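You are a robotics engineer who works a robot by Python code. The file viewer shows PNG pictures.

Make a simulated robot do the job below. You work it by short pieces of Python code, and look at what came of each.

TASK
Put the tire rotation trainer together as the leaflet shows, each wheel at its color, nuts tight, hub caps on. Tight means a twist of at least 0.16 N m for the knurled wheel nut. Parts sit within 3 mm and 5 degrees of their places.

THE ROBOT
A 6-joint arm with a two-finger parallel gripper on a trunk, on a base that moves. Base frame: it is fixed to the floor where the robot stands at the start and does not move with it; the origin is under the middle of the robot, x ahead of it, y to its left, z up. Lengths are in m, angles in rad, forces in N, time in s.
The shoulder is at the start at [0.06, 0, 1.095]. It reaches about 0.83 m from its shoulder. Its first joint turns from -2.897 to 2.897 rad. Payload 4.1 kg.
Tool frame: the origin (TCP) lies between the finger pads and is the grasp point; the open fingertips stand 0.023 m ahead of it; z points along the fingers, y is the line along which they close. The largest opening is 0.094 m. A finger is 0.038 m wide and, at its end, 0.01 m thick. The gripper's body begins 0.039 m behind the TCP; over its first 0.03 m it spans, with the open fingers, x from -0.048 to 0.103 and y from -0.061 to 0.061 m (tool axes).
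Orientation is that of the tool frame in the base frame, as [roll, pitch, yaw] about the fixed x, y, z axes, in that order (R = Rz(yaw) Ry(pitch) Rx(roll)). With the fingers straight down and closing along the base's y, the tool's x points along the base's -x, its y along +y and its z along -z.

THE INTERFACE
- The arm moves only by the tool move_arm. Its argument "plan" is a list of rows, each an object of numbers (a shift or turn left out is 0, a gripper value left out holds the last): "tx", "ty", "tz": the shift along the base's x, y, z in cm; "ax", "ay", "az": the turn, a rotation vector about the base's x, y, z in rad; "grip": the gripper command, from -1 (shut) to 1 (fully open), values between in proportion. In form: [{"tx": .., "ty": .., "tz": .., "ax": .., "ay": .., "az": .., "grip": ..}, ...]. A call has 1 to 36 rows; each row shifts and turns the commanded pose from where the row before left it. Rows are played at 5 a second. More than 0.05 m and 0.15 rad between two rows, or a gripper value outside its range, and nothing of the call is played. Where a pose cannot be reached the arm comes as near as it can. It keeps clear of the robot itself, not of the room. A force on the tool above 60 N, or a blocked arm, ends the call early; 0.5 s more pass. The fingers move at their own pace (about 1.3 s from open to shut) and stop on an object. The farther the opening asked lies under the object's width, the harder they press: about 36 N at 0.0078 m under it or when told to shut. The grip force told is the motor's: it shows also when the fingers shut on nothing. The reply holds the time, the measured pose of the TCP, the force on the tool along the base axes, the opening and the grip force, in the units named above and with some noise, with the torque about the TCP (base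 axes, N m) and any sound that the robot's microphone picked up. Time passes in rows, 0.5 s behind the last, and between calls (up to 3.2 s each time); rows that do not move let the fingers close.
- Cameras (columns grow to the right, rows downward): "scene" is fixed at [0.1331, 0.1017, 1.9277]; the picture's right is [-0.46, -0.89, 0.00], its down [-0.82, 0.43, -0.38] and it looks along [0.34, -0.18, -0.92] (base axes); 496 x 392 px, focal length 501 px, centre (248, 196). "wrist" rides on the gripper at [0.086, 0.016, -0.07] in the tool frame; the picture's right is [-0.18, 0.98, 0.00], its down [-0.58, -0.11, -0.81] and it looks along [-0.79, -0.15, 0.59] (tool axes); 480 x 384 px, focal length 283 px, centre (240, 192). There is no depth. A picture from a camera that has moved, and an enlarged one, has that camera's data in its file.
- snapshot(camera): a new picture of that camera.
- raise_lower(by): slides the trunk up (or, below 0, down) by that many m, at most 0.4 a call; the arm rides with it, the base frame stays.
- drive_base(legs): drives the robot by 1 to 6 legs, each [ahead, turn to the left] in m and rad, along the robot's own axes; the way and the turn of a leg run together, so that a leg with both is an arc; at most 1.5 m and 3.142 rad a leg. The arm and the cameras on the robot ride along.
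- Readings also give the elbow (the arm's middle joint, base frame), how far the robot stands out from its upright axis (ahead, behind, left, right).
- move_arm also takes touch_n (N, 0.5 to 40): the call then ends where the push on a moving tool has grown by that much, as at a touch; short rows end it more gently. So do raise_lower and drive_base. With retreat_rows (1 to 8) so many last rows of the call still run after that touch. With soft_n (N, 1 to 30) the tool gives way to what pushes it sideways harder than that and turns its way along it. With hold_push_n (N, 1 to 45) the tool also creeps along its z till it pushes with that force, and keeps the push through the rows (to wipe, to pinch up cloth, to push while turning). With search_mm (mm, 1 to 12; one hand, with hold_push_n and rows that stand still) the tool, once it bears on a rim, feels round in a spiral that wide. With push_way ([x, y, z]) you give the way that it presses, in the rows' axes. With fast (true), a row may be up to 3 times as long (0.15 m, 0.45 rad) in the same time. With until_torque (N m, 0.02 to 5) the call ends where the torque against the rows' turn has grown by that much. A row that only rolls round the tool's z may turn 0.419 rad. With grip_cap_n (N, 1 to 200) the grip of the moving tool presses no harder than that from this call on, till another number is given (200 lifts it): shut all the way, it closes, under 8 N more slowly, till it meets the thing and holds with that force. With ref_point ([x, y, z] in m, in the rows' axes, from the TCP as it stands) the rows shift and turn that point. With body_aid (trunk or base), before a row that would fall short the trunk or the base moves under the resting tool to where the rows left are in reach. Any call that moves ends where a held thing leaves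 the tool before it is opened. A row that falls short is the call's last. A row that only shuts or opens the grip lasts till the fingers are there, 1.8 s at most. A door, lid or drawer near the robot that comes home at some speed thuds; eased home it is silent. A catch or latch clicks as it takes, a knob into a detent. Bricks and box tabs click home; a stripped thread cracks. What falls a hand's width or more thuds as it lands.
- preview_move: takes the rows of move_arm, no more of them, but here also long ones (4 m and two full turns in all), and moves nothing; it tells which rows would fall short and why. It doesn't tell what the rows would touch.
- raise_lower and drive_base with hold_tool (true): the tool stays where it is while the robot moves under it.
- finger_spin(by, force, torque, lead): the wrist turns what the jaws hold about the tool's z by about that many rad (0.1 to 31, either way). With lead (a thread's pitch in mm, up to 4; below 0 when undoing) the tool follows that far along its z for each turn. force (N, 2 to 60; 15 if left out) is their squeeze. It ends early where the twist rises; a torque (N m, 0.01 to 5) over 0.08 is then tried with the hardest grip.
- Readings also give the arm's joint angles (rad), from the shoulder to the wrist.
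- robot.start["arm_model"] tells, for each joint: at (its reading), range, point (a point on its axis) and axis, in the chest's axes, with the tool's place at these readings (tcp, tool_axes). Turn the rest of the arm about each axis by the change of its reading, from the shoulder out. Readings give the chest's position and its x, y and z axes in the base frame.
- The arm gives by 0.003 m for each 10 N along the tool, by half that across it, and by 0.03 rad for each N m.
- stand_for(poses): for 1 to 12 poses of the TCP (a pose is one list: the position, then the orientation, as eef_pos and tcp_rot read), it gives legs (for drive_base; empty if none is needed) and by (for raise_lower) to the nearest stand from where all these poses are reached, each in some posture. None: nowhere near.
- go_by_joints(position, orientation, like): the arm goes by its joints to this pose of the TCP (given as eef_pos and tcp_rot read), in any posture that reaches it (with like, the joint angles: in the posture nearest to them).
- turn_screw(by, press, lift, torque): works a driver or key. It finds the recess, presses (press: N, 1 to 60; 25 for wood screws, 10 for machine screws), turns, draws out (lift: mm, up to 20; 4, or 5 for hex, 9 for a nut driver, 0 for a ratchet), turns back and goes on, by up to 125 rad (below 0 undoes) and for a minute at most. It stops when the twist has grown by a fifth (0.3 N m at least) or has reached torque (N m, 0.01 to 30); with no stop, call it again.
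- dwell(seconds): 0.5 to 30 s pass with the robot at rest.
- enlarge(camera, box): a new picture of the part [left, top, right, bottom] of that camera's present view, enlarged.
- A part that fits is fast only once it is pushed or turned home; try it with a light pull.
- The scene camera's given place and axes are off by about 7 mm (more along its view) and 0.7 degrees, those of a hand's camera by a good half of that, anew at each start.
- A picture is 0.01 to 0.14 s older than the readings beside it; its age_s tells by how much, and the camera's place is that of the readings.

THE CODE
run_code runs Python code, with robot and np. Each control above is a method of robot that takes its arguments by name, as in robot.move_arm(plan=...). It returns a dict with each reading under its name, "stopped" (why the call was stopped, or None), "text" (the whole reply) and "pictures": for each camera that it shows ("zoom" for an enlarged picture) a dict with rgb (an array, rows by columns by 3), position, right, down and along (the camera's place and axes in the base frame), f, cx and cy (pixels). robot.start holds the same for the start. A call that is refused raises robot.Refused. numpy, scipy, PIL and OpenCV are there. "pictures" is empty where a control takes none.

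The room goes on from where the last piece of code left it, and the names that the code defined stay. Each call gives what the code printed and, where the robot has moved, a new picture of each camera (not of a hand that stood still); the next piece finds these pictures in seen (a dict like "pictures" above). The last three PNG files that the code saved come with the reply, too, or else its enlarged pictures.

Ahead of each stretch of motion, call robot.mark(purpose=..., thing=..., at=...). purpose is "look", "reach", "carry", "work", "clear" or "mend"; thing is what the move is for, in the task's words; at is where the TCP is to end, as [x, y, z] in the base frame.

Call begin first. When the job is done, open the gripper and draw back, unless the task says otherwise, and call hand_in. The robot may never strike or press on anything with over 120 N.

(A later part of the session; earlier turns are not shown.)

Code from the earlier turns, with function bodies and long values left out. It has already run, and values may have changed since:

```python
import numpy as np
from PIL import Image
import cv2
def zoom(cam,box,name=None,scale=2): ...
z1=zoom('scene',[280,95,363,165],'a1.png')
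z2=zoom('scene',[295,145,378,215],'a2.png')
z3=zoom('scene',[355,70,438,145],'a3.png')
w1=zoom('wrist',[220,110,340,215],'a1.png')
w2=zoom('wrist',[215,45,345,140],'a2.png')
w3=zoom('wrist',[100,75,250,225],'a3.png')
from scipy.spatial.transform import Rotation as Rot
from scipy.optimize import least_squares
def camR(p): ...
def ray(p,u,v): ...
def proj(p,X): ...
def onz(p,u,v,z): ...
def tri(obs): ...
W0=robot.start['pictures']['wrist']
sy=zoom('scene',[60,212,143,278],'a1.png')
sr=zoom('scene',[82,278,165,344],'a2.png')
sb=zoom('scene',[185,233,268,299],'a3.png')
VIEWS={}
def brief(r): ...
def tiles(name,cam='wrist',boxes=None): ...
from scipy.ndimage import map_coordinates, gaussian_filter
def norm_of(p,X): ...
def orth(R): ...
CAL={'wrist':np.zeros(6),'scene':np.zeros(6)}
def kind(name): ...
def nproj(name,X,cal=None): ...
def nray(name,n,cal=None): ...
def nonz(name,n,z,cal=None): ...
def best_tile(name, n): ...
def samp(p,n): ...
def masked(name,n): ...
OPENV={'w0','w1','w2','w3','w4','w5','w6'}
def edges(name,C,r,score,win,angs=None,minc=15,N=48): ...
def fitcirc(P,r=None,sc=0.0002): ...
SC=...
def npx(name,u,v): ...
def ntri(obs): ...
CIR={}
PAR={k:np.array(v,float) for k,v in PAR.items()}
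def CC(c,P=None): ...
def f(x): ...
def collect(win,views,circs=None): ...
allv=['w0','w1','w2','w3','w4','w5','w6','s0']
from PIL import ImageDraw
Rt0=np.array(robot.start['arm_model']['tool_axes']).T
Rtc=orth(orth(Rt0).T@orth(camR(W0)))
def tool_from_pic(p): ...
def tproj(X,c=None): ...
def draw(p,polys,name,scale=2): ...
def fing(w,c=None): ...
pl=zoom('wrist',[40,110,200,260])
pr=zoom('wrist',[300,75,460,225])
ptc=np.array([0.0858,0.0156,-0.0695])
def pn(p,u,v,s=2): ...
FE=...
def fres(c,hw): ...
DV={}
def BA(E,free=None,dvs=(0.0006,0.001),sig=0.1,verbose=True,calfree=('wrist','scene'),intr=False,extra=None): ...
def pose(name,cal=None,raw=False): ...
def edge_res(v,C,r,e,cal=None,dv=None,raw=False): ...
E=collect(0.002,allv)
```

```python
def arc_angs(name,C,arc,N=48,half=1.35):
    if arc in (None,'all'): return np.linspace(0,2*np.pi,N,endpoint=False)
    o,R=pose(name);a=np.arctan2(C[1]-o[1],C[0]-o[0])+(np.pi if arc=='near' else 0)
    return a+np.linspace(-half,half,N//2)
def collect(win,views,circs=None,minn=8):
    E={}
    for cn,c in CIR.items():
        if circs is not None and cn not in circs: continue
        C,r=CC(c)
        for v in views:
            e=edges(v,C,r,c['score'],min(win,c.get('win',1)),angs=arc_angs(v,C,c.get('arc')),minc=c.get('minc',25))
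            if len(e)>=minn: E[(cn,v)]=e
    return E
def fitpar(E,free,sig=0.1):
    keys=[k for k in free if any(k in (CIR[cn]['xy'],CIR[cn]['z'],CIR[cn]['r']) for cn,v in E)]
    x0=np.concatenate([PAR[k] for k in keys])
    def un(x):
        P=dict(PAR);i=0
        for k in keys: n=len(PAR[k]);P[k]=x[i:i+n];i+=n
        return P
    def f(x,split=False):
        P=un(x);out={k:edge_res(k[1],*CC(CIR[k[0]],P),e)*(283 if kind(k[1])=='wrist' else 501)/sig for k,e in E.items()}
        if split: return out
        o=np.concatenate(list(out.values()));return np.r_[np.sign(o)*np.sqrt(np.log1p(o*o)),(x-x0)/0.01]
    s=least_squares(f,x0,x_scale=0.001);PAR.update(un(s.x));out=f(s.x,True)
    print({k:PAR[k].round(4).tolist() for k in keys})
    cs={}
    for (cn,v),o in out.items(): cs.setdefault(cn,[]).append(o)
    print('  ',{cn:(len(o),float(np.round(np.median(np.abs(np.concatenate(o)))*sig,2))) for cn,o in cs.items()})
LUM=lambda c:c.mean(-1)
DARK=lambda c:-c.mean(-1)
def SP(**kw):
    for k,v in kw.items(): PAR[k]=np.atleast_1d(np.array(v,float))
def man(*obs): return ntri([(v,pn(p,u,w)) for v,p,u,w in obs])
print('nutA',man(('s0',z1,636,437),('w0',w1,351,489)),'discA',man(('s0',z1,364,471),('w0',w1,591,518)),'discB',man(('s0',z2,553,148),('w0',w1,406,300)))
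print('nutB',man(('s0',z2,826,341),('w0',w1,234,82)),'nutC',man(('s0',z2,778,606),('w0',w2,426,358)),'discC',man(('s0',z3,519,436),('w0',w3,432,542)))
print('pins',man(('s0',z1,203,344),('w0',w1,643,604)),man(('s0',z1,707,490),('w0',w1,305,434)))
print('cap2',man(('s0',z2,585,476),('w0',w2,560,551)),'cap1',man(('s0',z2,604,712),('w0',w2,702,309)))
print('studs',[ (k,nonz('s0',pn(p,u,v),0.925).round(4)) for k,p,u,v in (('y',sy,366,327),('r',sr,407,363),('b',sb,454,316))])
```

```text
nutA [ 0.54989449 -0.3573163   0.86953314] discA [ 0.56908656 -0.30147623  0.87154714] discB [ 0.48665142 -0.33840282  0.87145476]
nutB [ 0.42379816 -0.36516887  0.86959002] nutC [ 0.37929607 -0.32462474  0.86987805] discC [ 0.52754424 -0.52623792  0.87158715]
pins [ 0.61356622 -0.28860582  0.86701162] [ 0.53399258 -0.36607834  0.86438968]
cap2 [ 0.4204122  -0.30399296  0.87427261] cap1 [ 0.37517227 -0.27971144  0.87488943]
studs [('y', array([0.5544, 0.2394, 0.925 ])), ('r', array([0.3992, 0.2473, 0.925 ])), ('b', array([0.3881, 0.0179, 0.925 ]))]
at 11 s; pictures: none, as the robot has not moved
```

```python
tv=['w0','w1','w5','w6','s0','s1']
SP(nutA=(0.5499,-0.3573),nutB=(0.4238,-0.3652),nutC=(0.3793,-0.3246),nutD=nonz('w0',npx('w0',154.3,133.2),0.8696)[:2],zn=0.8696,rn=0.012,rnh=0.004,zt=0.856,rnb=0.012)
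SP(discA=(0.5691,-0.3015),discB=(0.4867,-0.3384),discC=(0.5275,-0.5262),discD=nonz('w0',npx('w0',191.5,109.5),0.8715)[:2],zh=0.8715,rh=0.012,rhh=0.004,zd=0.863,rd=0.022)
SP(cap1=(0.3752,-0.2797),cap2=(0.4204,-0.304),cap3=nonz('w0',pn(w2,213,367),0.8745)[:2],cap4=nonz('w0',pn(w3,238,184),0.8745)[:2],zc=0.8745,rc=0.013,rcb=0.015)
for k in 'ABCD':
    CIR['nh_'+k]=dict(xy='nut'+k,z='zn',r='rnh',score=lambda c:-c[...,0],minc=15)
    CIR['nt_'+k]=dict(xy='nut'+k,z='zn',r='rn',score=SC['y'],arc='far')
    CIR['nb_'+k]=dict(xy='nut'+k,z='zt',r='rn',score=SC['y'],arc='near',minc=15)
    CIR['dh_'+k]=dict(xy='disc'+k,z='zh',r='rhh',score=DARK,minc=8)
    CIR['dt_'+k]=dict(xy='disc'+k,z='zh',r='rh',score=DARK,arc='far',minc=15)
    CIR['dn_'+k]=dict(xy='disc'+k,z='zd',r='rh',score=DARK,arc='near',minc=15)
    CIR['dr_'+k]=dict(xy='disc'+k,z='zd',r='rd',score=DARK,arc='far',minc=10)
    CIR['db_'+k]=dict(xy='disc'+k,z='zt',r='rd',score=DARK,arc='near',minc=10)
def grp(*pre): return [c for c in CIR if c.split('_')[0] in pre]
for win in (0.002,0.0012):
    E1=collect(win,tv,grp('nh','dh'));fitpar(E1,['nut'+k for k in 'ABCD']+['disc'+k for k in 'ABCD']+['zn','rnh','zh','rhh'])
for win in (0.003,0.0015):
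    E2=collect(win,tv,grp('nt','nb','dt','dn','dr','db'));fitpar(E2,['rn','zt','rh','zd','rd'])
def overlay(v,p,name,circs=None,extra=()):
    polys=[]
    for cn in (circs or CIR):
        C,r=CC(CIR[cn]);a=arc_angs(v,C,CIR[cn].get('arc'),96,1.57);a=np.r_[a,a[0]] if CIR[cn].get('arc') in (None,'all') else a
        P=C+r*np.c_[np.cos(a),np.sin(a),0*a];o,R=pose(v)
        if ((P-o)@R[:,2]).min()>0.02: polys.append((nproj(v,P),'cyan'))
    return draw(p,polys+list(extra),name)
overlay('w0',w1,'a1.png');overlay('s0',z2,'a2.png');overlay('w0',w3,'a3.png')
```

```text
{'nutA': [0.5494, -0.357], 'nutB': [0.4234, -0.3649], 'nutC': [0.3792, -0.3244], 'nutD': [0.4213, -0.5018], 'discA': [0.5687, -0.3013], 'discB': [0.4863, -0.3383], 'discC': [0.5271, -0.5259], 'discD': [0.3898, -0.4334], 'zn': [0.8703], 'rnh': [0.0043], 'zh': [0.8721], 'rhh': [0.0045]}
   {'nh_A': (4, 0.02), 'dh_A': (4, 0.02), 'nh_B': (3, 0.03), 'dh_B': (3, 0.02), 'nh_C': (4, 0.04), 'dh_C': (5, 0.02), 'nh_D': (4, 0.02), 'dh_D': (4, 0.03)}
{'nutA': [0.5494, -0.357], 'nutB': [0.4234, -0.3649], 'nutC': [0.3792, -0.3244], 'nutD': [0.4213, -0.5018], 'discA': [0.5687, -0.3013], 'discB': [0.4863, -0.3383], 'discC': [0.5271, -0.5259], 'discD': [0.3898, -0.4334], 'zn': [0.8703], 'rnh': [0.0043], 'zh': [0.8721], 'rhh': [0.0045]}
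   {'nh_A': (4, 0.02), 'dh_A': (4, 0.02), 'nh_B': (3, 0.03), 'dh_B': (3, 0.02), 'nh_C': (4, 0.04), 'dh_C': (5, 0.02), 'nh_D': (4, 0.02), 'dh_D': (4, 0.03)}
{'rn': [0.012], 'zt': [0.8563], 'rh': [0.0119], 'zd': [0.8642], 'rd': [0.023]}
   {'nt_A': (4, 0.05), 'nb_A': (3, 0.65), 'dt_A': (4, 0.03), 'dn_A': (4, 0.02), 'dr_A': (4, 0.03), 'db_A': (4, 0.03), 'nt_B': (3, 0.07), 'nb_B': (3, 0.61), 'dt_B': (3, 0.02), 'dn_B': (3, 0.02), 'dr_B': (4, 0.03), 'db_B': (3, 0.03), 'nt_C': (4, 0.09), 'nb_C': (2, 0.54), 'dt_C': (4, 0.02), 'dn_C': (5, 0.02), 'dr_C': (5, 0.05), 'db_C': (5, 0.02), 'nt_D': (4, 0.05), 'nb_D': (4, 0.59), 'dt_D': (4, 0.03), 'dn_D': (4, 0.03), 'dr_D': (4, 0.04), 'db_D': (4, 0.03)}
{'rn': [0.0121], 'zt': [0.8563], 'rh': [0.0119], 'zd': [0.8642], 'rd': [0.023]}
   {'nt_A': (4, 0.05), 'dt_A': (4, 0.02), 'dn_A': (4, 0.02), 'dr_A': (4, 0.03), 'db_A': (4, 0.03), 'nt_B': (3, 0.06), 'nb_B': (1, 0.61), 'dt_B': (3, 0.02), 'dn_B': (3, 0.02), 'dr_B': (3, 0.03), 'db_B': (3, 0.03), 'nt_C': (4, 0.09), 'dt_C': (4, 0.02), 'dn_C': (5, 0.02), 'dr_C': (5, 0.04), 'db_C': (5, 0.02), 'nt_D': (4, 0.04), 'dt_D': (4, 0.03), 'dn_D': (4, 0.02), 'dr_D': (4, 0.03), 'db_D': (4, 0.03)}
at 11 s; pictures: a1.png, a2.png, a3.png
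```

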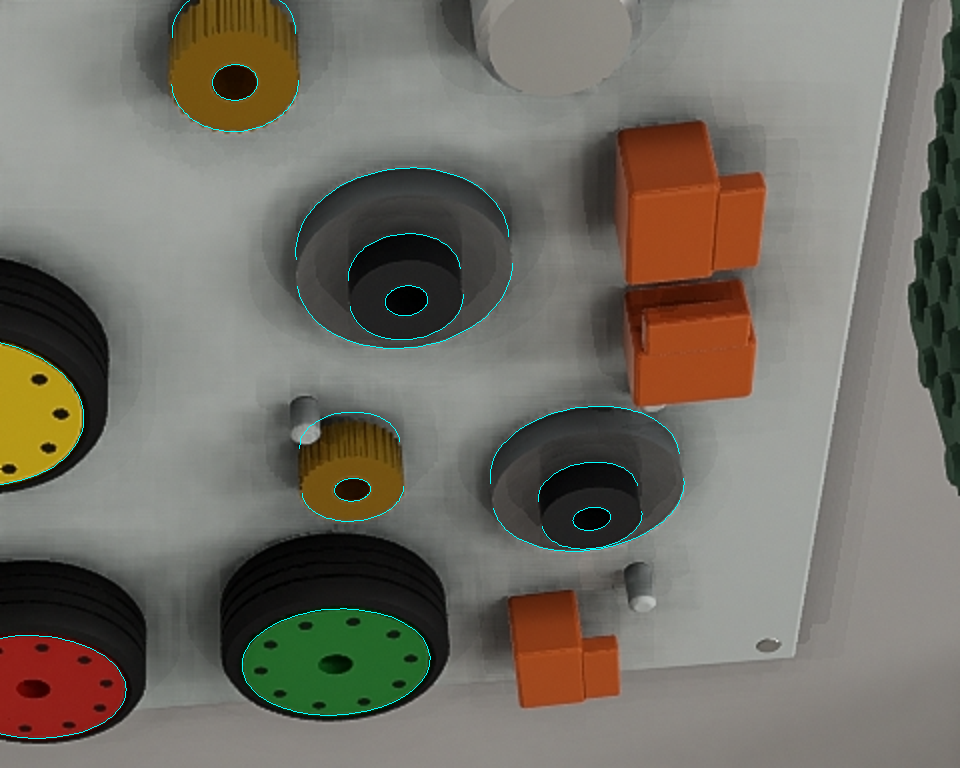

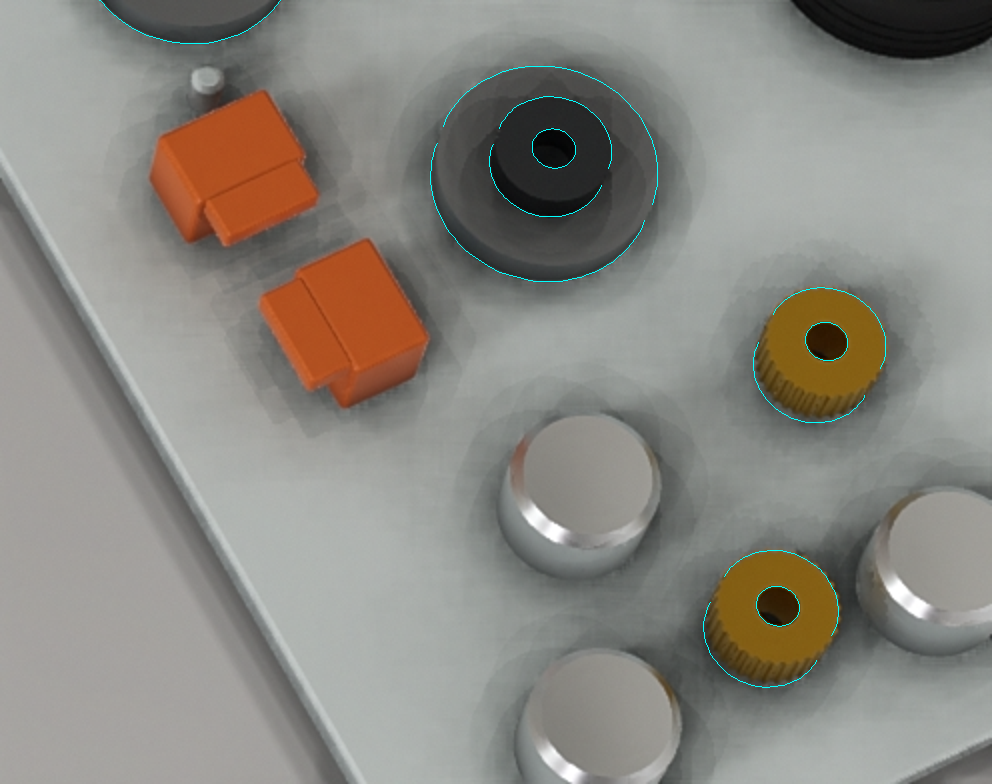

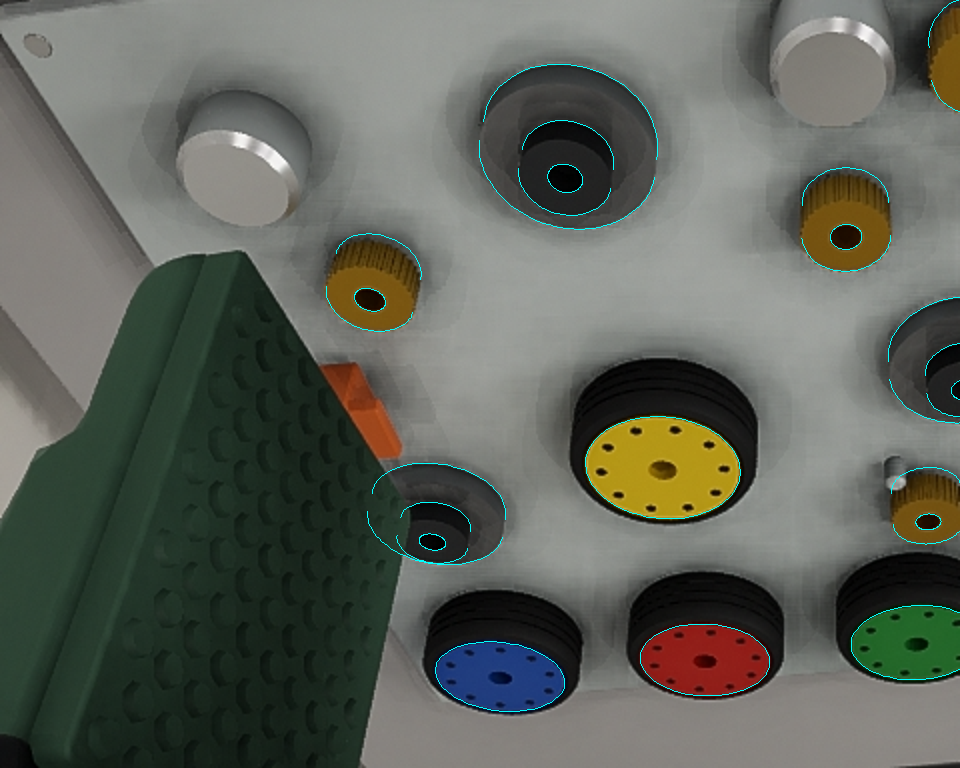

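```python
def crop(v,X,half,size=480):
    """picture around the point X (half width in m), put together from the stored tiles"""
    o,R=pose(v);dist=(np.asarray(X)-o)@R[:,2];n0=nproj(v,X);h=half/dist;f=size/(2*h)
    u=(np.arange(size)+0.5-size/2)/f;N=np.stack(np.meshgrid(u+n0[0],u+n0[1]),-1)
    img=np.zeros((size,size,3),np.float32)
    for p in sorted(VIEWS[v],key=lambda p:p['f']):
        U=(p['cx']+p['f']*N[...,0]-0.5).astype(np.float32);V=(p['cy']+p['f']*N[...,1]-0.5).astype(np.float32);H,W=p['rgb'].shape[:2]
        m=(U>1)&(U<W-2)&(V>1)&(V<H-2)
        if m.any(): img[m]=cv2.remap(p['rgb'],U,V,cv2.INTER_CUBIC)[m]
    return dict(rgb=img.clip(0,255).astype(np.uint8),f=f,cx=size/2-n0[0]*f,cy=size/2-n0[1]*f)
def sheet(ims,name,cols=2):
    w,h=ims[0].size;S=Image.new('RGB',(w*cols,h*((len(ims)+cols-1)//cols)))
    for i,im in enumerate(ims): S.paste(im,((i%cols)*w,(i//cols)*h))
    S.save(name)
def circ3(C,r,N=72):
    a=np.linspace(0,2*np.pi,N+1);return np.asarray(C)+r*np.c_[np.cos(a),np.sin(a),0*a]
HUB={k:PAR['hub_'+k].copy() for k in 'gbyr'}
cs=[('w1','b'),('w4','b'),('w2','g'),('w3','r')]
CR=[crop(v,np.r_[HUB[k]+[0,-0.01],0.89],0.048) for v,k in cs]
sheet([draw(c,[],None,1) for c in CR],'a1.png')
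```

```text
at 11 s; pictures: a1.png
```

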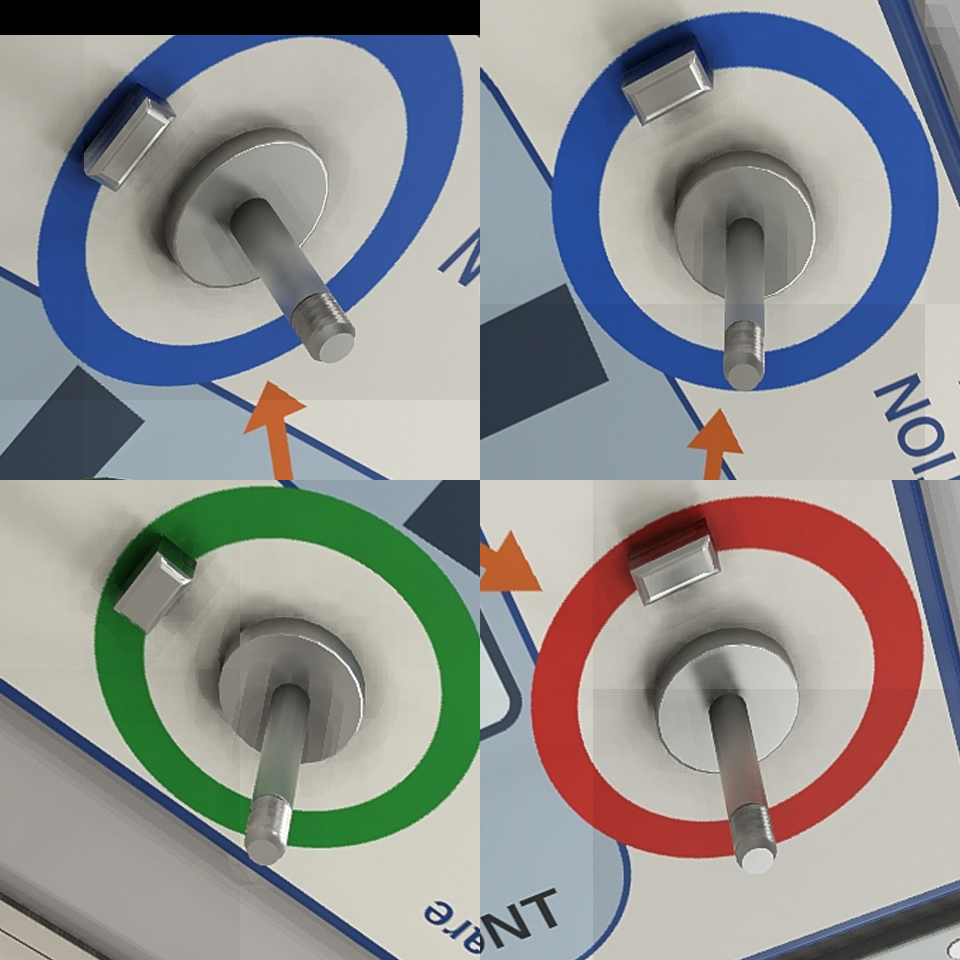

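```python
ang=np.arctan2(HUB['y'][1]-HUB['g'][1]+HUB['r'][1]-HUB['b'][1],HUB['y'][0]-HUB['g'][0]+HUB['r'][0]-HUB['b'][0])-np.pi/2
print('board yaw',ang);BX=np.array([np.cos(ang),np.sin(ang),0]);BY=np.array([-np.sin(ang),np.cos(ang),0]);EZ=np.array([0,0,1.]);ZB=float(PAR['zb'][0])
def rel(k,X): d=X-np.r_[HUB[k],ZB];return (np.array([d@BX,d@BY,d[2]])*1000).round(1)
print('tip b',rel('b',ntri([('w1',pn(CR[0],336,347,1)),('w4',pn(CR[1],743-480,377,1)),('s0',pn(sb,454,316))])))
print('tip r',rel('r',ntri([('w3',pn(CR[3],757-480,860-480,1)),('s0',pn(sr,407,363))])))
print('tab top b',rel('b',ntri([('w1',pn(CR[0],132,146,1)),('w4',pn(CR[1],668-480,91,1)),('s0',pn(sb,635,309))])))
print('tab top r',rel('r',ntri([('w3',pn(CR[3],675-480,572-480,1)),('s0',pn(sr,652,320))])))
def box(C,ex,ey,hx,hy,z0,z1):
    q=[(-1,-1),(1,-1),(1,1),(-1,1),(-1,-1)];C=np.r_[C[:2],0]
    lo=np.array([C+a*hx*ex+b*hy*ey+z0*EZ for a,b in q]);hi=lo+(z1-z0)*EZ
    return [lo,hi]+[np.array([lo[i],hi[i]]) for i in range(4)]
def studmodel(k,tab=(0.0,-0.034),hx=0.008,hy=0.004,h=0.009,hs=0.057,hb=0.005):
    C=np.r_[HUB[k],ZB]
    return [circ3(C,0.015),circ3(C+hb*EZ,0.015),circ3(C+hb*EZ,0.004),circ3(C+hs*EZ,0.003),circ3(C+(hs-0.0135)*EZ,0.004)]+box(C+tab[0]*BX+tab[1]*BY,BX,BY,hx,hy,ZB,ZB+h)
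sheet([draw(c,[(nproj(v,P),'cyan') for P in studmodel(k)],None,1) for c,(v,k) in zip(CR,cs)],'a1.png')
```

```text
board yaw -0.05042239299326412
tip b [ 0.  -0.2 56.9]
tip r [-0.2 -0.5 57. ]
tab top b [ -0.  -33.4   7. ]
tab top r [  0.6 -33.5   7.1]
at 11 s; pictures: a1.png
```

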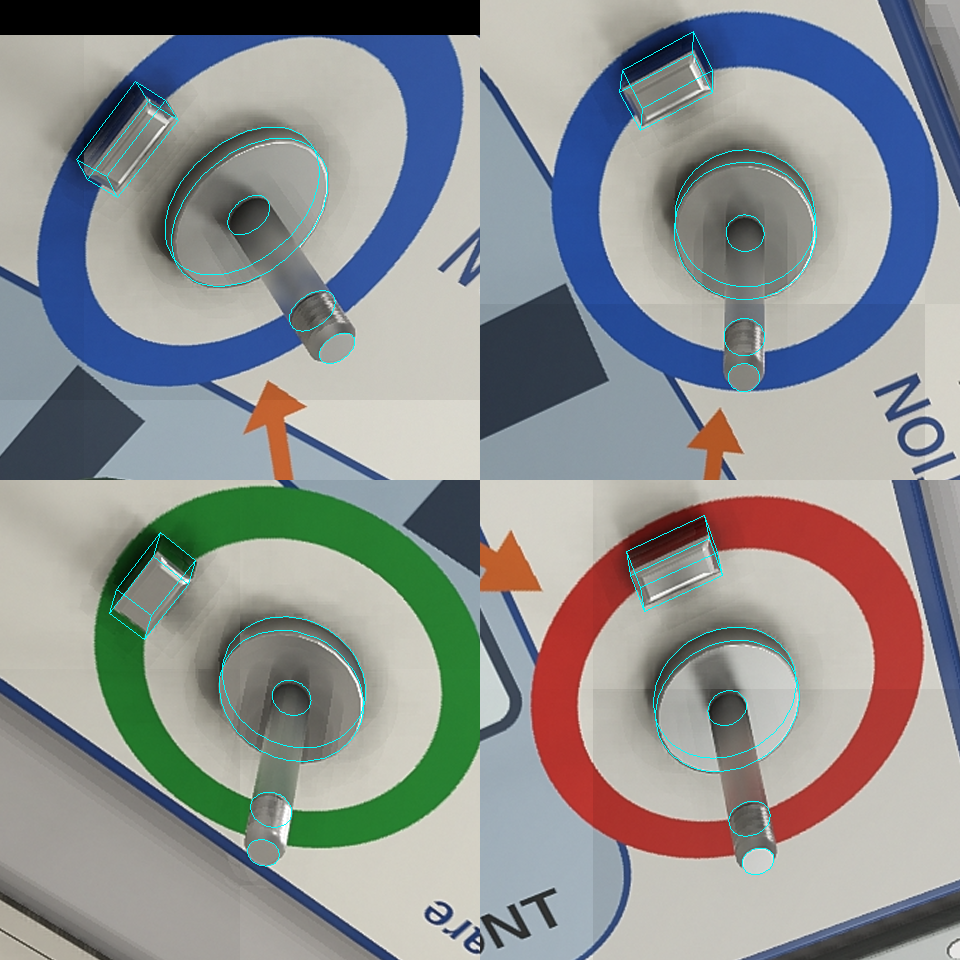

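```python
from scipy.spatial import ConvexHull
from skimage import measure as _m
```

```text
Traceback (most recent call last):
  File "code25", line 3, in <module>
    from skimage import measure as _m
ModuleNotFoundError: No module named 'skimage'
at 11 s; pictures: none, as the robot has not moved
```

```python
from scipy.spatial import ConvexHull
ZT=0.8562
def cal_boxes(c,dm,z0=ZT):
    # c: x,y of the body's middle, angle of the lip's direction; dm: L,W,H,lipL,lipW,lipT
    ey=np.array([np.cos(c[2]),np.sin(c[2]),0]);ex=np.array([ey[1],-ey[0],0]);C=np.r_[c[:2],0]
    return box(C,ex,ey,dm[0]/2,dm[1]/2,z0,z0+dm[2]),box(C+ey*(dm[1]/2+dm[4]/2-0.001),ex,ey,dm[3]/2,dm[4]/2+0.001,z0+dm[2]-dm[5],z0+dm[2])
def orange_contour(v,X,half=0.024,size=240):
    c=crop(v,X,half,size);f=c['rgb'].astype(float);s=(f[...,0]-1.45*f[...,1]+0.0*f[...,2])/(f[...,0]+20)
    s=cv2.resize(gaussian_filter((f[...,0]-f[...,1])/(f[...,0]+10),0.7),None,fx=3,fy=3,interpolation=cv2.INTER_LINEAR)
    m=(s>0.36).astype(np.uint8);cn,_=cv2.findContours(m,cv2.RETR_LIST,cv2.CHAIN_APPROX_NONE)
    if not cn: return np.zeros((0,2))
    P=np.concatenate([k[:,0] for k in cn if len(k)>200] or [np.zeros((0,2))])[::12].astype(float)
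    P=P[(P.min(1)>3)&(P.max(1)<size*3-4)]
    n=((P+0.5)/3-[c['cx'],c['cy']])/c['f']
    return np.array([q for q in n if not masked(v,q)]).reshape(-1,2)
def sd_union(n,hulls):
    return np.min([(n@h.equations[:,:2].T+h.equations[:,2]).max(1) for h in hulls],0)
CALI={}
for k,(p,u,v,a) in dict(C1=(z1,268,211,np.pi/2),C2=(z2,232,146,np.pi),C3=(z2,362,304,np.pi/2),C4=(z3,700,616,np.pi/2)).items():
    CALI[k]=np.r_[nonz('s0',pn(p,u,v),0.876)[:2],a-0.05]
dm=np.array([0.024,0.016,0.02,0.02,0.009,0.005])
OC={}
for k in CALI:
    for v in ['w0','w1','w5','w6','s0']:
        X=np.r_[CALI[k][:2]+0.004*np.array([np.cos(CALI[k][2]),np.sin(CALI[k][2])]),0.867];n=nproj(v,X)
        if kind(v)=='wrist' and masked(v,n): continue
        e=orange_contour(v,X)
        if len(e)>20: OC[(k,v)]=e
def f(x):
    dm=x[:6];cs_={k:x[6+3*i:9+3*i] for i,k in enumerate(CALI)};out=[]
    for (k,v),e in OC.items():
        H=[ConvexHull(nproj(v,np.r_[b[0][:4],b[1][:4]])) for kk in (['C2','C3'] if k in('C2','C3') else [k]) for b in cal_boxes(cs_[kk],dm)]
        out.append(sd_union(e,H)*(283 if kind(v)=='wrist' else 501))
    return np.concatenate(out)
x=np.r_[dm,np.concatenate(list(CALI.values()))]
for sc in (1,0.2):
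    s=least_squares(f,x,loss='cauchy',f_scale=sc,x_scale=0.001);x=s.x
dm=x[:6];CALI={k:x[6+3*i:9+3*i] for i,k in enumerate(CALI)}
print((dm*1000).round(2),{k:v.round(4) for k,v in CALI.items()},np.median(np.abs(s.fun)),list(OC))
for k in '1234':
    CIR['cb_'+k]=dict(xy='cap'+k,z='zt',r='rcb',score=LUM,arc='near',minc=10)
    CIR['ct_'+k]=dict(xy='cap'+k,z='zc',r='rc',score=DARK,arc='near',minc=6)
ims=[]
for v,X in (('w0',(0.49,-0.285,0.866)),('w5',(0.49,-0.285,0.866)),('w1',(0.62,-0.305,0.866)),('w6',(0.475,-0.53,0.866))):
    ims.append(draw(crop(v,X,0.04),[(nproj(v,P),'cyan') for k in CALI for b in cal_boxes(CALI[k],dm) for P in b],None,1))
sheet(ims,'a1.png')
ims=[]
for v,k in (('w0','1'),('w0','3'),('w6','4'),('s0','2')):
    C=PAR['cap'+k];ims.append(draw(crop(v,np.r_[C,0.866],0.028),[(nproj(v,P),'cyan') for P in (circ3(np.r_[C,ZT],0.015),circ3(np.r_[C,0.8745],0.013))],None,1))
sheet(ims,'a2.png')
```

```text
[24.63 16.84 19.85 21.27  9.26  4.76] {'C1': array([ 0.6311, -0.3139,  1.5837]), 'C2': array([ 0.5168, -0.2782,  3.1156]), 'C3': array([ 0.4737, -0.2833,  1.5364]), 'C4': array([ 0.4678, -0.5336,  1.5007])} 0.07366514076407421 [('C1', 'w0'), ('C1', 'w1'), ('C1', 'w5'), ('C1', 's0'), ('C2', 'w0'), ('C2', 'w1'), ('C2', 'w5'), ('C2', 's0'), ('C3', 'w0'), ('C3', 'w5'), ('C3', 's0'), ('C4', 'w6'), ('C4', 's0')]
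at 11 s; pictures: a1.png, a2.png
```

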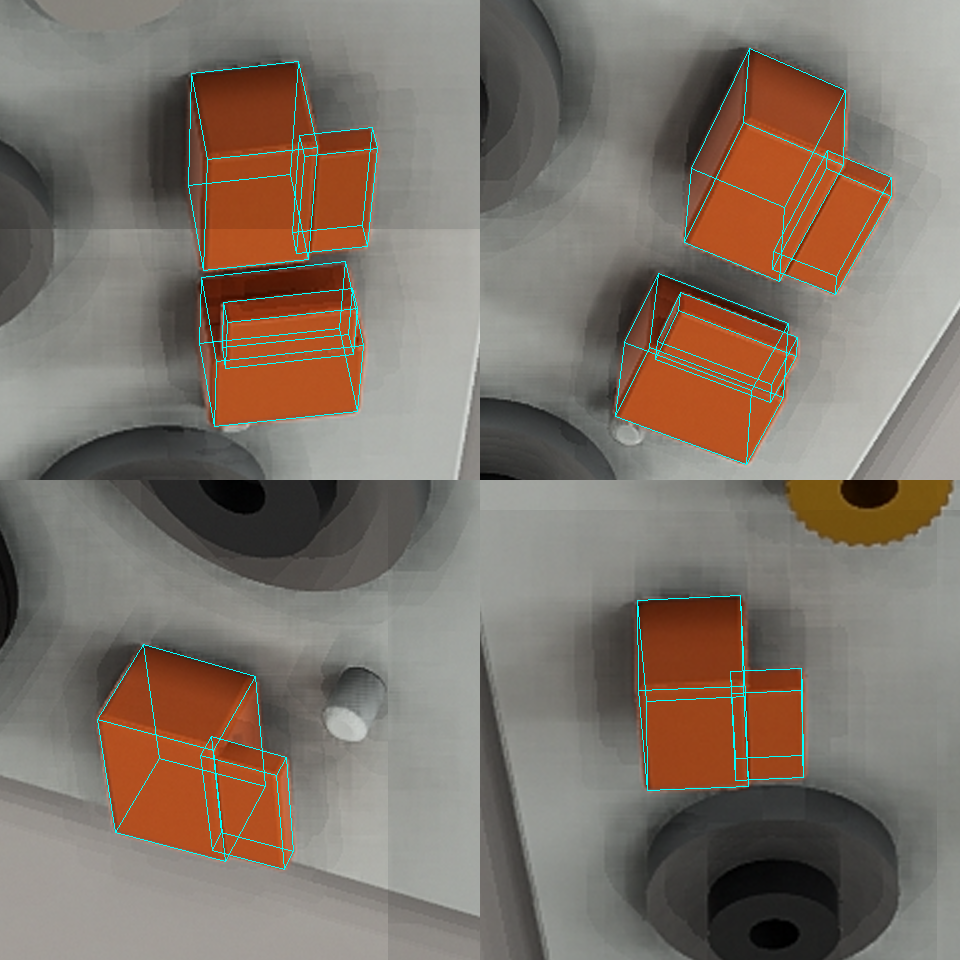

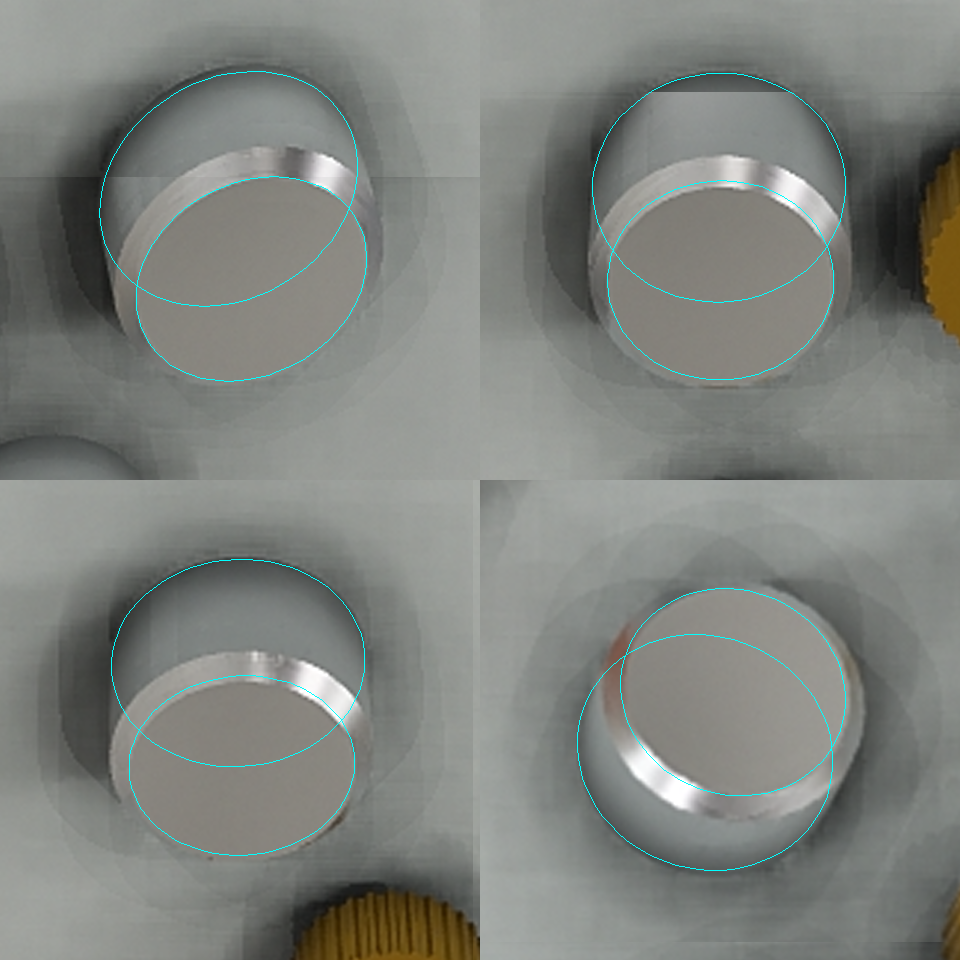

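```python
SP(zc=0.8752,zc2=0.8732)
for k in '1234':
    CIR['ct_'+k]=dict(xy='cap'+k,z='zc',r='rc',score=DARK,arc='near',minc=8)
    CIR['cc_'+k]=dict(xy='cap'+k,z='zc2',r='rcb',score=LUM,arc='near',minc=8)
    CIR['cf_'+k]=dict(xy='cap'+k,z='zc',r='rc',score=DARK,arc='far',minc=6)
for win in (0.0015,0.001):
    E3=collect(win,tv,grp('ct','cc','cf'),minn=6);fitpar(E3,['cap'+k for k in '1234']+['zc','zc2','rc'])
# pins and leaflet
PINS=[man(('s0',z1,203,344),('w0',w1,643,604)),man(('s0',z1,707,490),('w0',w1,305,434)),nonz('s0',pn(z2,207,77),0.866)]
print('pins',np.round(PINS,4))
print('leaflet top right',ntri([('s0',npx('s0',187.5,28)),('w2',npx('w2',-20,320))]), 'bottom right',ntri([('s0',npx('s0',229.5,146)),('w2',npx('w2',57,64)),('w1',npx('w1',204,149))]))
print('table edge',nonz('s0',npx('s0',340,253),0.85),nonz('s0',npx('s0',40,385),0.85),nonz('w6',npx('w6',161,66),0.85),nonz('w6',npx('w6',470,38),0.85),nonz('w6',npx('w6',208,226),0.85))
ims=[]
for v,k in (('w0','y'),('w5','y'),('w6','b'),('s0','g')):
    C=PAR['wh_'+k];ims.append(draw(crop(v,np.r_[C,0.866],0.04),[(nproj(v,P),'cyan') for P in (circ3(np.r_[C,ZT+0.003],0.030),circ3(np.r_[C,ZT+0.019],0.030),circ3(np.r_[C,0.878],0.0045))],None,1))
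sheet(ims,'a2.png')
ims=[]
for v,k in (('w0','1'),('w0','3'),('w6','4'),('s0','2')):
    C=PAR['cap'+k];ims.append(draw(crop(v,np.r_[C,0.866],0.028),[(nproj(v,P),'cyan') for P in (circ3(np.r_[C,ZT],0.015),circ3(np.r_[C,PAR['zc']],PAR['rc'][0]))],None,1))
sheet(ims,'a1.png')
```

```text
{'cap1': [0.3743, -0.2797], 'cap2': [0.4198, -0.304], 'cap3': [0.3712, -0.3598], 'cap4': [0.3742, -0.5163], 'zc': [0.8759], 'zc2': [0.8731], 'rc': [0.0129]}
   {'ct_1': (4, 0.06), 'ct_2': (3, 0.04), 'ct_3': (3, 0.03), 'ct_4': (3, 0.03), 'cc_1': (4, 0.08), 'cf_1': (1, 0.03), 'cc_2': (4, 0.07), 'cf_2': (1, 1.11), 'cc_3': (3, 0.1), 'cc_4': (4, 0.05), 'cf_4': (1, 0.44)}
{'cap1': [0.3743, -0.2797], 'cap2': [0.4198, -0.304], 'cap3': [0.3712, -0.3598], 'cap4': [0.3742, -0.5163], 'zc': [0.8759], 'zc2': [0.8731], 'rc': [0.0129]}
   {'ct_1': (4, 0.05), 'ct_2': (3, 0.04), 'ct_3': (3, 0.03), 'ct_4': (3, 0.03), 'cc_1': (4, 0.05), 'cf_1': (1, 0.05), 'cc_2': (4, 0.07), 'cc_3': (3, 0.09), 'cc_4': (3, 0.05), 'cf_4': (1, 0.4)}
pins [[ 0.6136 -0.2886  0.867 ]
 [ 0.534  -0.3661  0.8644]
 [ 0.5366 -0.2856  0.866 ]]
leaflet top right [ 0.77860005 -0.09037305  1.12411171] bottom right [ 0.63833579 -0.11900279  0.86344055]
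table edge [ 0.2992644  -0.22131358  0.85      ] [0.35056153 0.45036439 0.85      ] [ 0.29561337 -0.61921642  0.85      ] [ 0.31019305 -0.25807919  0.85      ] [ 0.69517105 -0.65076952  0.85      ]
at 11 s; pictures: a2.png, a1.png
```

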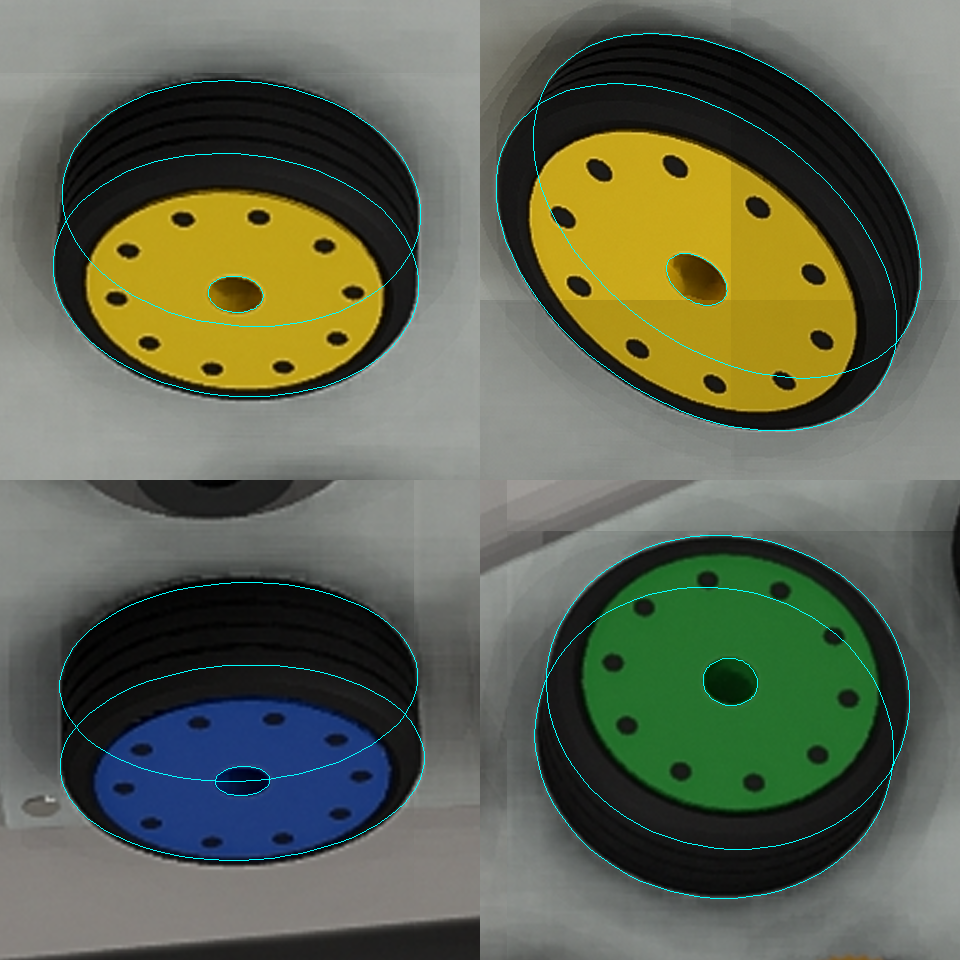

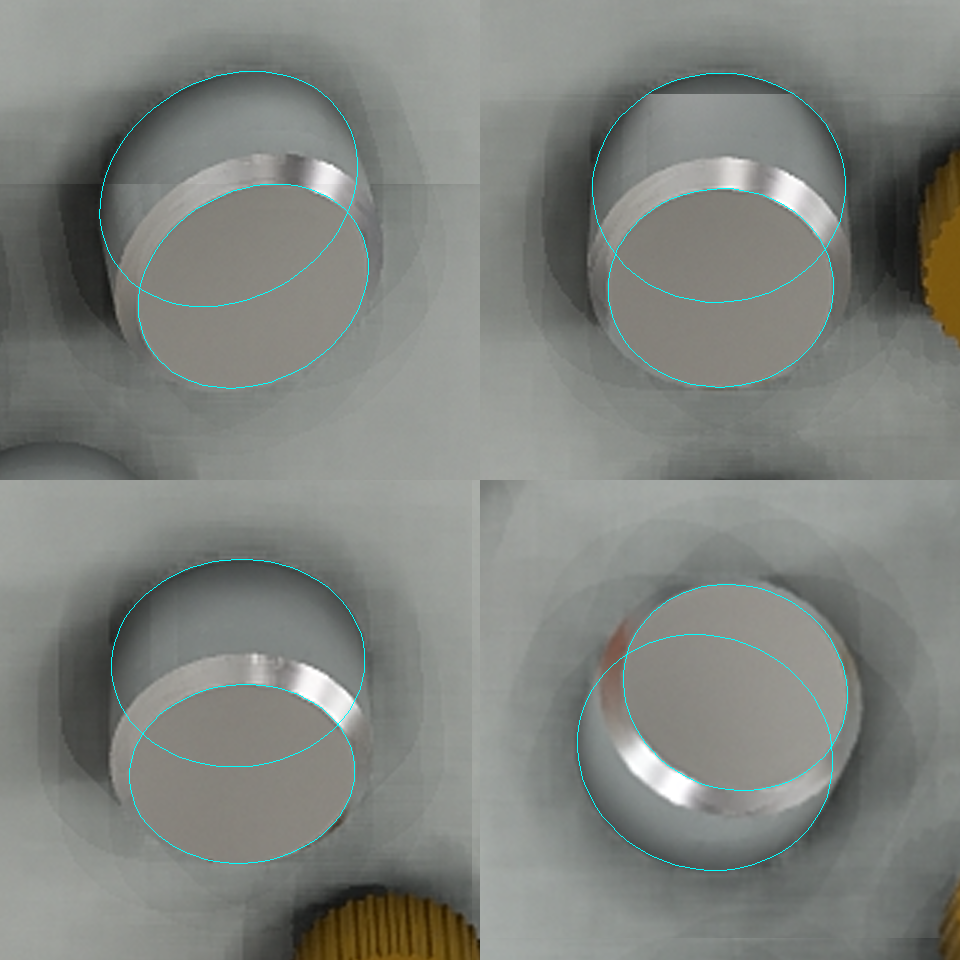

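```python
PINS=[np.array([0.6136,-0.2886]),np.array([0.5345,-0.366]),np.array([0.5366,-0.2856])]
def ring_pts(C,r,N=60): a=np.linspace(0,2*np.pi,N,endpoint=False);return np.asarray(C)[:2]+r*np.c_[np.cos(a),np.sin(a)]
def outline(k):
    if k.startswith('C'):
        return np.concatenate([np.linspace(b[0][i,:2],b[0][i+1,:2],12) for b in cal_boxes(CALI[k],dm) for i in range(4)])
    if k.startswith('pin'): return ring_pts(PINS[int(k[3])],0.003)
    return ring_pts(PAR[k],{'dis':0.023,'nut':0.012,'cap':0.015,'wh_':0.03}[k[:3]])
def clearance(C,psi,w,others,th=0.0105,off=0.0):
    ex=np.array([-np.cos(psi),-np.sin(psi)]);ey=np.array([-np.sin(psi),np.cos(psi)]);best=(1,None)
    for k in others:
        q=outline(k)-(np.asarray(C)[:2]+off*ex);a=np.abs(q@ex)-0.019;b=np.abs(np.abs(q@ey)-w/2-th/2)-th/2
        d=(np.hypot(np.maximum(a,0),np.maximum(b,0))+np.minimum(np.maximum(a,b),0)).min()
        if d<best[0]: best=(d,k)
    return round(best[0]*1000,1),best[1]
pins=['pin0','pin1','pin2'];caps=['cap'+k for k in '1234'];nuts=['nut'+k for k in 'ABCD'];whs=['wh_'+k for k in 'grby'];cals=list(CALI);discs=['disc'+k for k in 'ABCD']
for k in discs: print(k,[clearance(PAR[k],ps,0.034,pins+caps+nuts+whs+cals) for ps in (0,-0.5)])
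for k in cals: print(k,[clearance(CALI[k],CALI[k][2]-np.pi,0.033,[o for o in pins+caps+nuts+whs+cals if o!=k and not(k=='C3' and o=='C2')],off=o) for o in (0,-0.004,-0.007)])
for k in whs: print(k,[clearance(PAR[k],ps,0.068,[o for o in pins+caps+nuts+whs if o!=k]) for ps in (0,-0.5,-1,-1.57)])
for k in nuts: print(k,[(ps,)+clearance(PAR[k],ps,0.029,[o for o in pins+caps+nuts if o!=k]) for ps in np.arange(-2,1.7,0.25)])
for k in caps: print(k,[(ps,)+clearance(PAR[k],ps,0.038,[o for o in pins+caps if o!=k]) for ps in np.arange(-1.5,1.1,0.5)])
robot.mark(purpose='reach',thing='brake disc (drive to a stand that reaches tray and board)',at=[0.323,-0.505,1.106])
r=robot.drive_base(legs=[[0.11,0]]);print(r['text'])
tiles('w7');OPENV.add('w7')
```

```text
discA [(np.float64(10.2), 'pin2'), (np.float64(12.2), 'pin0')]
discB [(np.float64(18.6), 'C3'), (np.float64(12.9), 'C3')]
discC [(np.float64(28.5), 'C4'), (np.float64(17.6), 'C4')]
discD [(np.float64(30.7), 'nutD'), (np.float64(28.2), 'cap3')]
C1 [(np.float64(3.6), 'pin0'), (np.float64(1.6), 'wh_g'), (np.float64(-1.4), 'wh_g')]
C2 [(np.float64(6.7), 'pin2'), (np.float64(6.7), 'pin2'), (np.float64(6.7), 'pin2')]
C3 [(np.float64(11.4), 'cap2'), (np.float64(11.1), 'cap2'), (np.float64(11.1), 'cap2')]
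C4 [(np.float64(11.7), 'nutD'), (np.float64(13.5), 'nutD'), (np.float64(15.2), 'nutD')]
wh_g [(np.float64(5.5), 'wh_r'), (np.float64(2.5), 'wh_r'), (np.float64(11.9), 'nutA'), (np.float64(4.4), 'nutA')]
wh_r [(np.float64(5.5), 'wh_b'), (np.float64(2.4), 'wh_b'), (np.float64(16.7), 'wh_b'), (np.float64(34.2), 'wh_y')]
wh_b [(np.float64(5.5), 'wh_r'), (np.float64(2.4), 'wh_r'), (np.float64(16.7), 'wh_r'), (np.float64(38.4), 'wh_r')]
wh_y [(np.float64(27.6), 'pin1'), (np.float64(31.1), 'pin1'), (np.float64(28.2), 'pin1'), (np.float64(34.2), 'wh_r')]
nutA [(np.float64(-2.0), np.float64(1.7), 'pin1'), (np.float64(-1.75), np.float64(-1.6), 'pin1'), (np.float64(-1.5), np.float64(-4.0), 'pin1'), (np.float64(-1.25), np.float64(-5.2), 'pin1'), (np.float64(-1.0), np.float64(-5.2), 'pin1'), (np.float64(-0.75), np.float64(-5.2), 'pin1'), (np.float64(-0.5), np.float64(-3.6), 'pin1'), (np.float64(-0.25), np.float64(-0.9), 'pin1'), (np.float64(0.0), np.float64(2.5), 'pin1'), (np.float64(0.25), np.float64(6.5), 'pin1'), (np.float64(0.5), np.float64(10.7), 'pin1'), (np.float64(0.75), np.float64(7.9), 'pin1'), (np.float64(1.0), np.float64(3.8), 'pin1'), (np.float64(1.25), np.float64(0.2), 'pin1'), (np.float64(1.5), np.float64(-2.8), 'pin1')]
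nutB [(np.float64(-2.0), np.float64(9.6), 'cap3'), (np.float64(-1.75), np.float64(12.3), 'cap3'), (np.float64(-1.5), np.float64(11.8), 'cap3'), (np.float64(-1.25), np.float64(8.1), 'cap3'), (np.float64(-1.0), np.float64(6.1), 'cap3'), (np.float64(-0.75), np.float64(8.8), 'cap3'), (np.float64(-0.5), np.float64(14.3), 'cap3'), (np.float64(-0.25), np.float64(18.1), 'cap2'), (np.float64(0.0), np.float64(17.7), 'nutC'), (np.float64(0.25), np.float64(15.4), 'cap3'), (np.float64(0.5), np.float64(9.8), 'cap3'), (np.float64(0.75), np.float64(6.3), 'cap3'), (np.float64(1.0), np.float64(7.3), 'cap3'), (np.float64(1.25), np.float64(11.2), 'cap3'), (np.float64(1.5), np.float64(12.5), 'cap3')]
nutC [(np.float64(-2.0), np.float64(1.9), 'cap2'), (np.float64(-1.75), np.float64(-0.1), 'cap2'), (np.float64(-1.5), np.float64(1.2), 'cap3'), (np.float64(-1.25), np.float64(-3.0), 'cap3'), (np.float64(-1.0), np.float64(-4.6), 'cap3'), (np.float64(-0.75), np.float64(-4.8), 'cap3'), (np.float64(-0.5), np.float64(-5.1), 'cap3'), (np.float64(-0.25), np.float64(-3.8), 'cap3'), (np.float64(0.0), np.float64(-4.6), 'cap3'), (np.float64(0.25), np.float64(-5.1), 'cap3'), (np.float64(0.5), np.float64(-4.9), 'cap3'), (np.float64(0.75), np.float64(-4.1), 'cap3'), (np.float64(1.0), np.float64(0.3), 'cap3'), (np.float64(1.25), np.float64(0.2), 'cap2'), (np.float64(1.5), np.float64(0.1), 'cap2')]
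nutD [(np.float64(-2.0), np.float64(3.2), 'cap4'), (np.float64(-1.75), np.float64(4.2), 'cap4'), (np.float64(-1.5), np.float64(8.1), 'cap4'), (np.float64(-1.25), np.float64(9.3), 'cap4'), (np.float64(-1.0), np.float64(7.5), 'cap4'), (np.float64(-0.75), np.float64(3.6), 'cap4'), (np.float64(-0.5), np.float64(3.6), 'cap4'), (np.float64(-0.25), np.float64(8.1), 'cap4'), (np.float64(0.0), np.float64(13.1), 'cap4'), (np.float64(0.25), np.float64(17.6), 'cap4'), (np.float64(0.5), np.float64(14.7), 'cap4'), (np.float64(0.75), np.float64(10.4), 'cap4'), (np.float64(1.0), np.float64(4.9), 'cap4'), (np.float64(1.25), np.float64(3.0), 'cap4'), (np.float64(1.5), np.float64(6.0), 'cap4')]
cap1 [(np.float64(-1.5), np.float64(1.6), 'cap2'), (np.float64(-1.0), np.float64(11.0), 'cap2'), (np.float64(-0.5), np.float64(22.4), 'cap2'), (np.float64(0.0), np.float64(11.5), 'cap2'), (np.float64(0.5), np.float64(1.7), 'cap2'), (np.float64(1.0), np.float64(6.9), 'cap2')]
cap2 [(np.float64(-1.5), np.float64(1.6), 'cap1'), (np.float64(-1.0), np.float64(11.0), 'cap1'), (np.float64(-0.5), np.float64(22.4), 'cap1'), (np.float64(0.0), np.float64(11.5), 'cap1'), (np.float64(0.5), np.float64(1.7), 'cap1'), (np.float64(1.0), np.float64(6.9), 'cap1')]
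cap3 [(np.float64(-1.5), np.float64(25.4), 'cap2'), (np.float64(-1.0), np.float64(26.6), 'cap2'), (np.float64(-0.5), np.float64(27.8), 'cap2'), (np.float64(0.0), np.float64(24.6), 'cap2'), (np.float64(0.5), np.float64(30.1), 'cap1'), (np.float64(1.0), np.float64(36.3), 'cap1')]
cap4 [(np.float64(-1.5), np.float64(122.8), 'cap3'), (np.float64(-1.0), np.float64(110.8), 'cap3'), (np.float64(-0.5), np.float64(106.5), 'cap3'), (np.float64(0.0), np.float64(112.0), 'cap3'), (np.float64(0.5), np.float64(106.6), 'cap3'), (np.float64(1.0), np.float64(110.1), 'cap3')]
time_s: 12.7
eef_pos: [0.3218, -0.5047, 1.1065]
tcp_rot: [3.14, -0.001, -3.093]
ft_force: [-0.6, -1.0, -0.1]
wrist_torque: [-0.01, -0.03, 0.03]
grip_width: 0.0943
grasp_force: 0.0
joint angles: [1.049, 0.138, 0.0, 1.892, 0.0, 1.112, -1.049]
elbow: [0.1511, -0.2383, 1.3971]
trunk travel left (down, up): [-0.525, 0.065]
robot x, y, heading: [0.0428, -0.174, 0.044]
stands out: [0.309, 0.26, 0.27, 0.405]
chest position: [0.0476, -0.1739, 1.0946]
chest axes: [[0.9989, 0.0469, -0.0004], [-0.0469, 0.9989, 0.0], [0.0004, 0.0, 1.0]]
at 13 s; pictures: scene, wrist, 213_zoom.png, 214_zoom.png, 215_zoom.png
```

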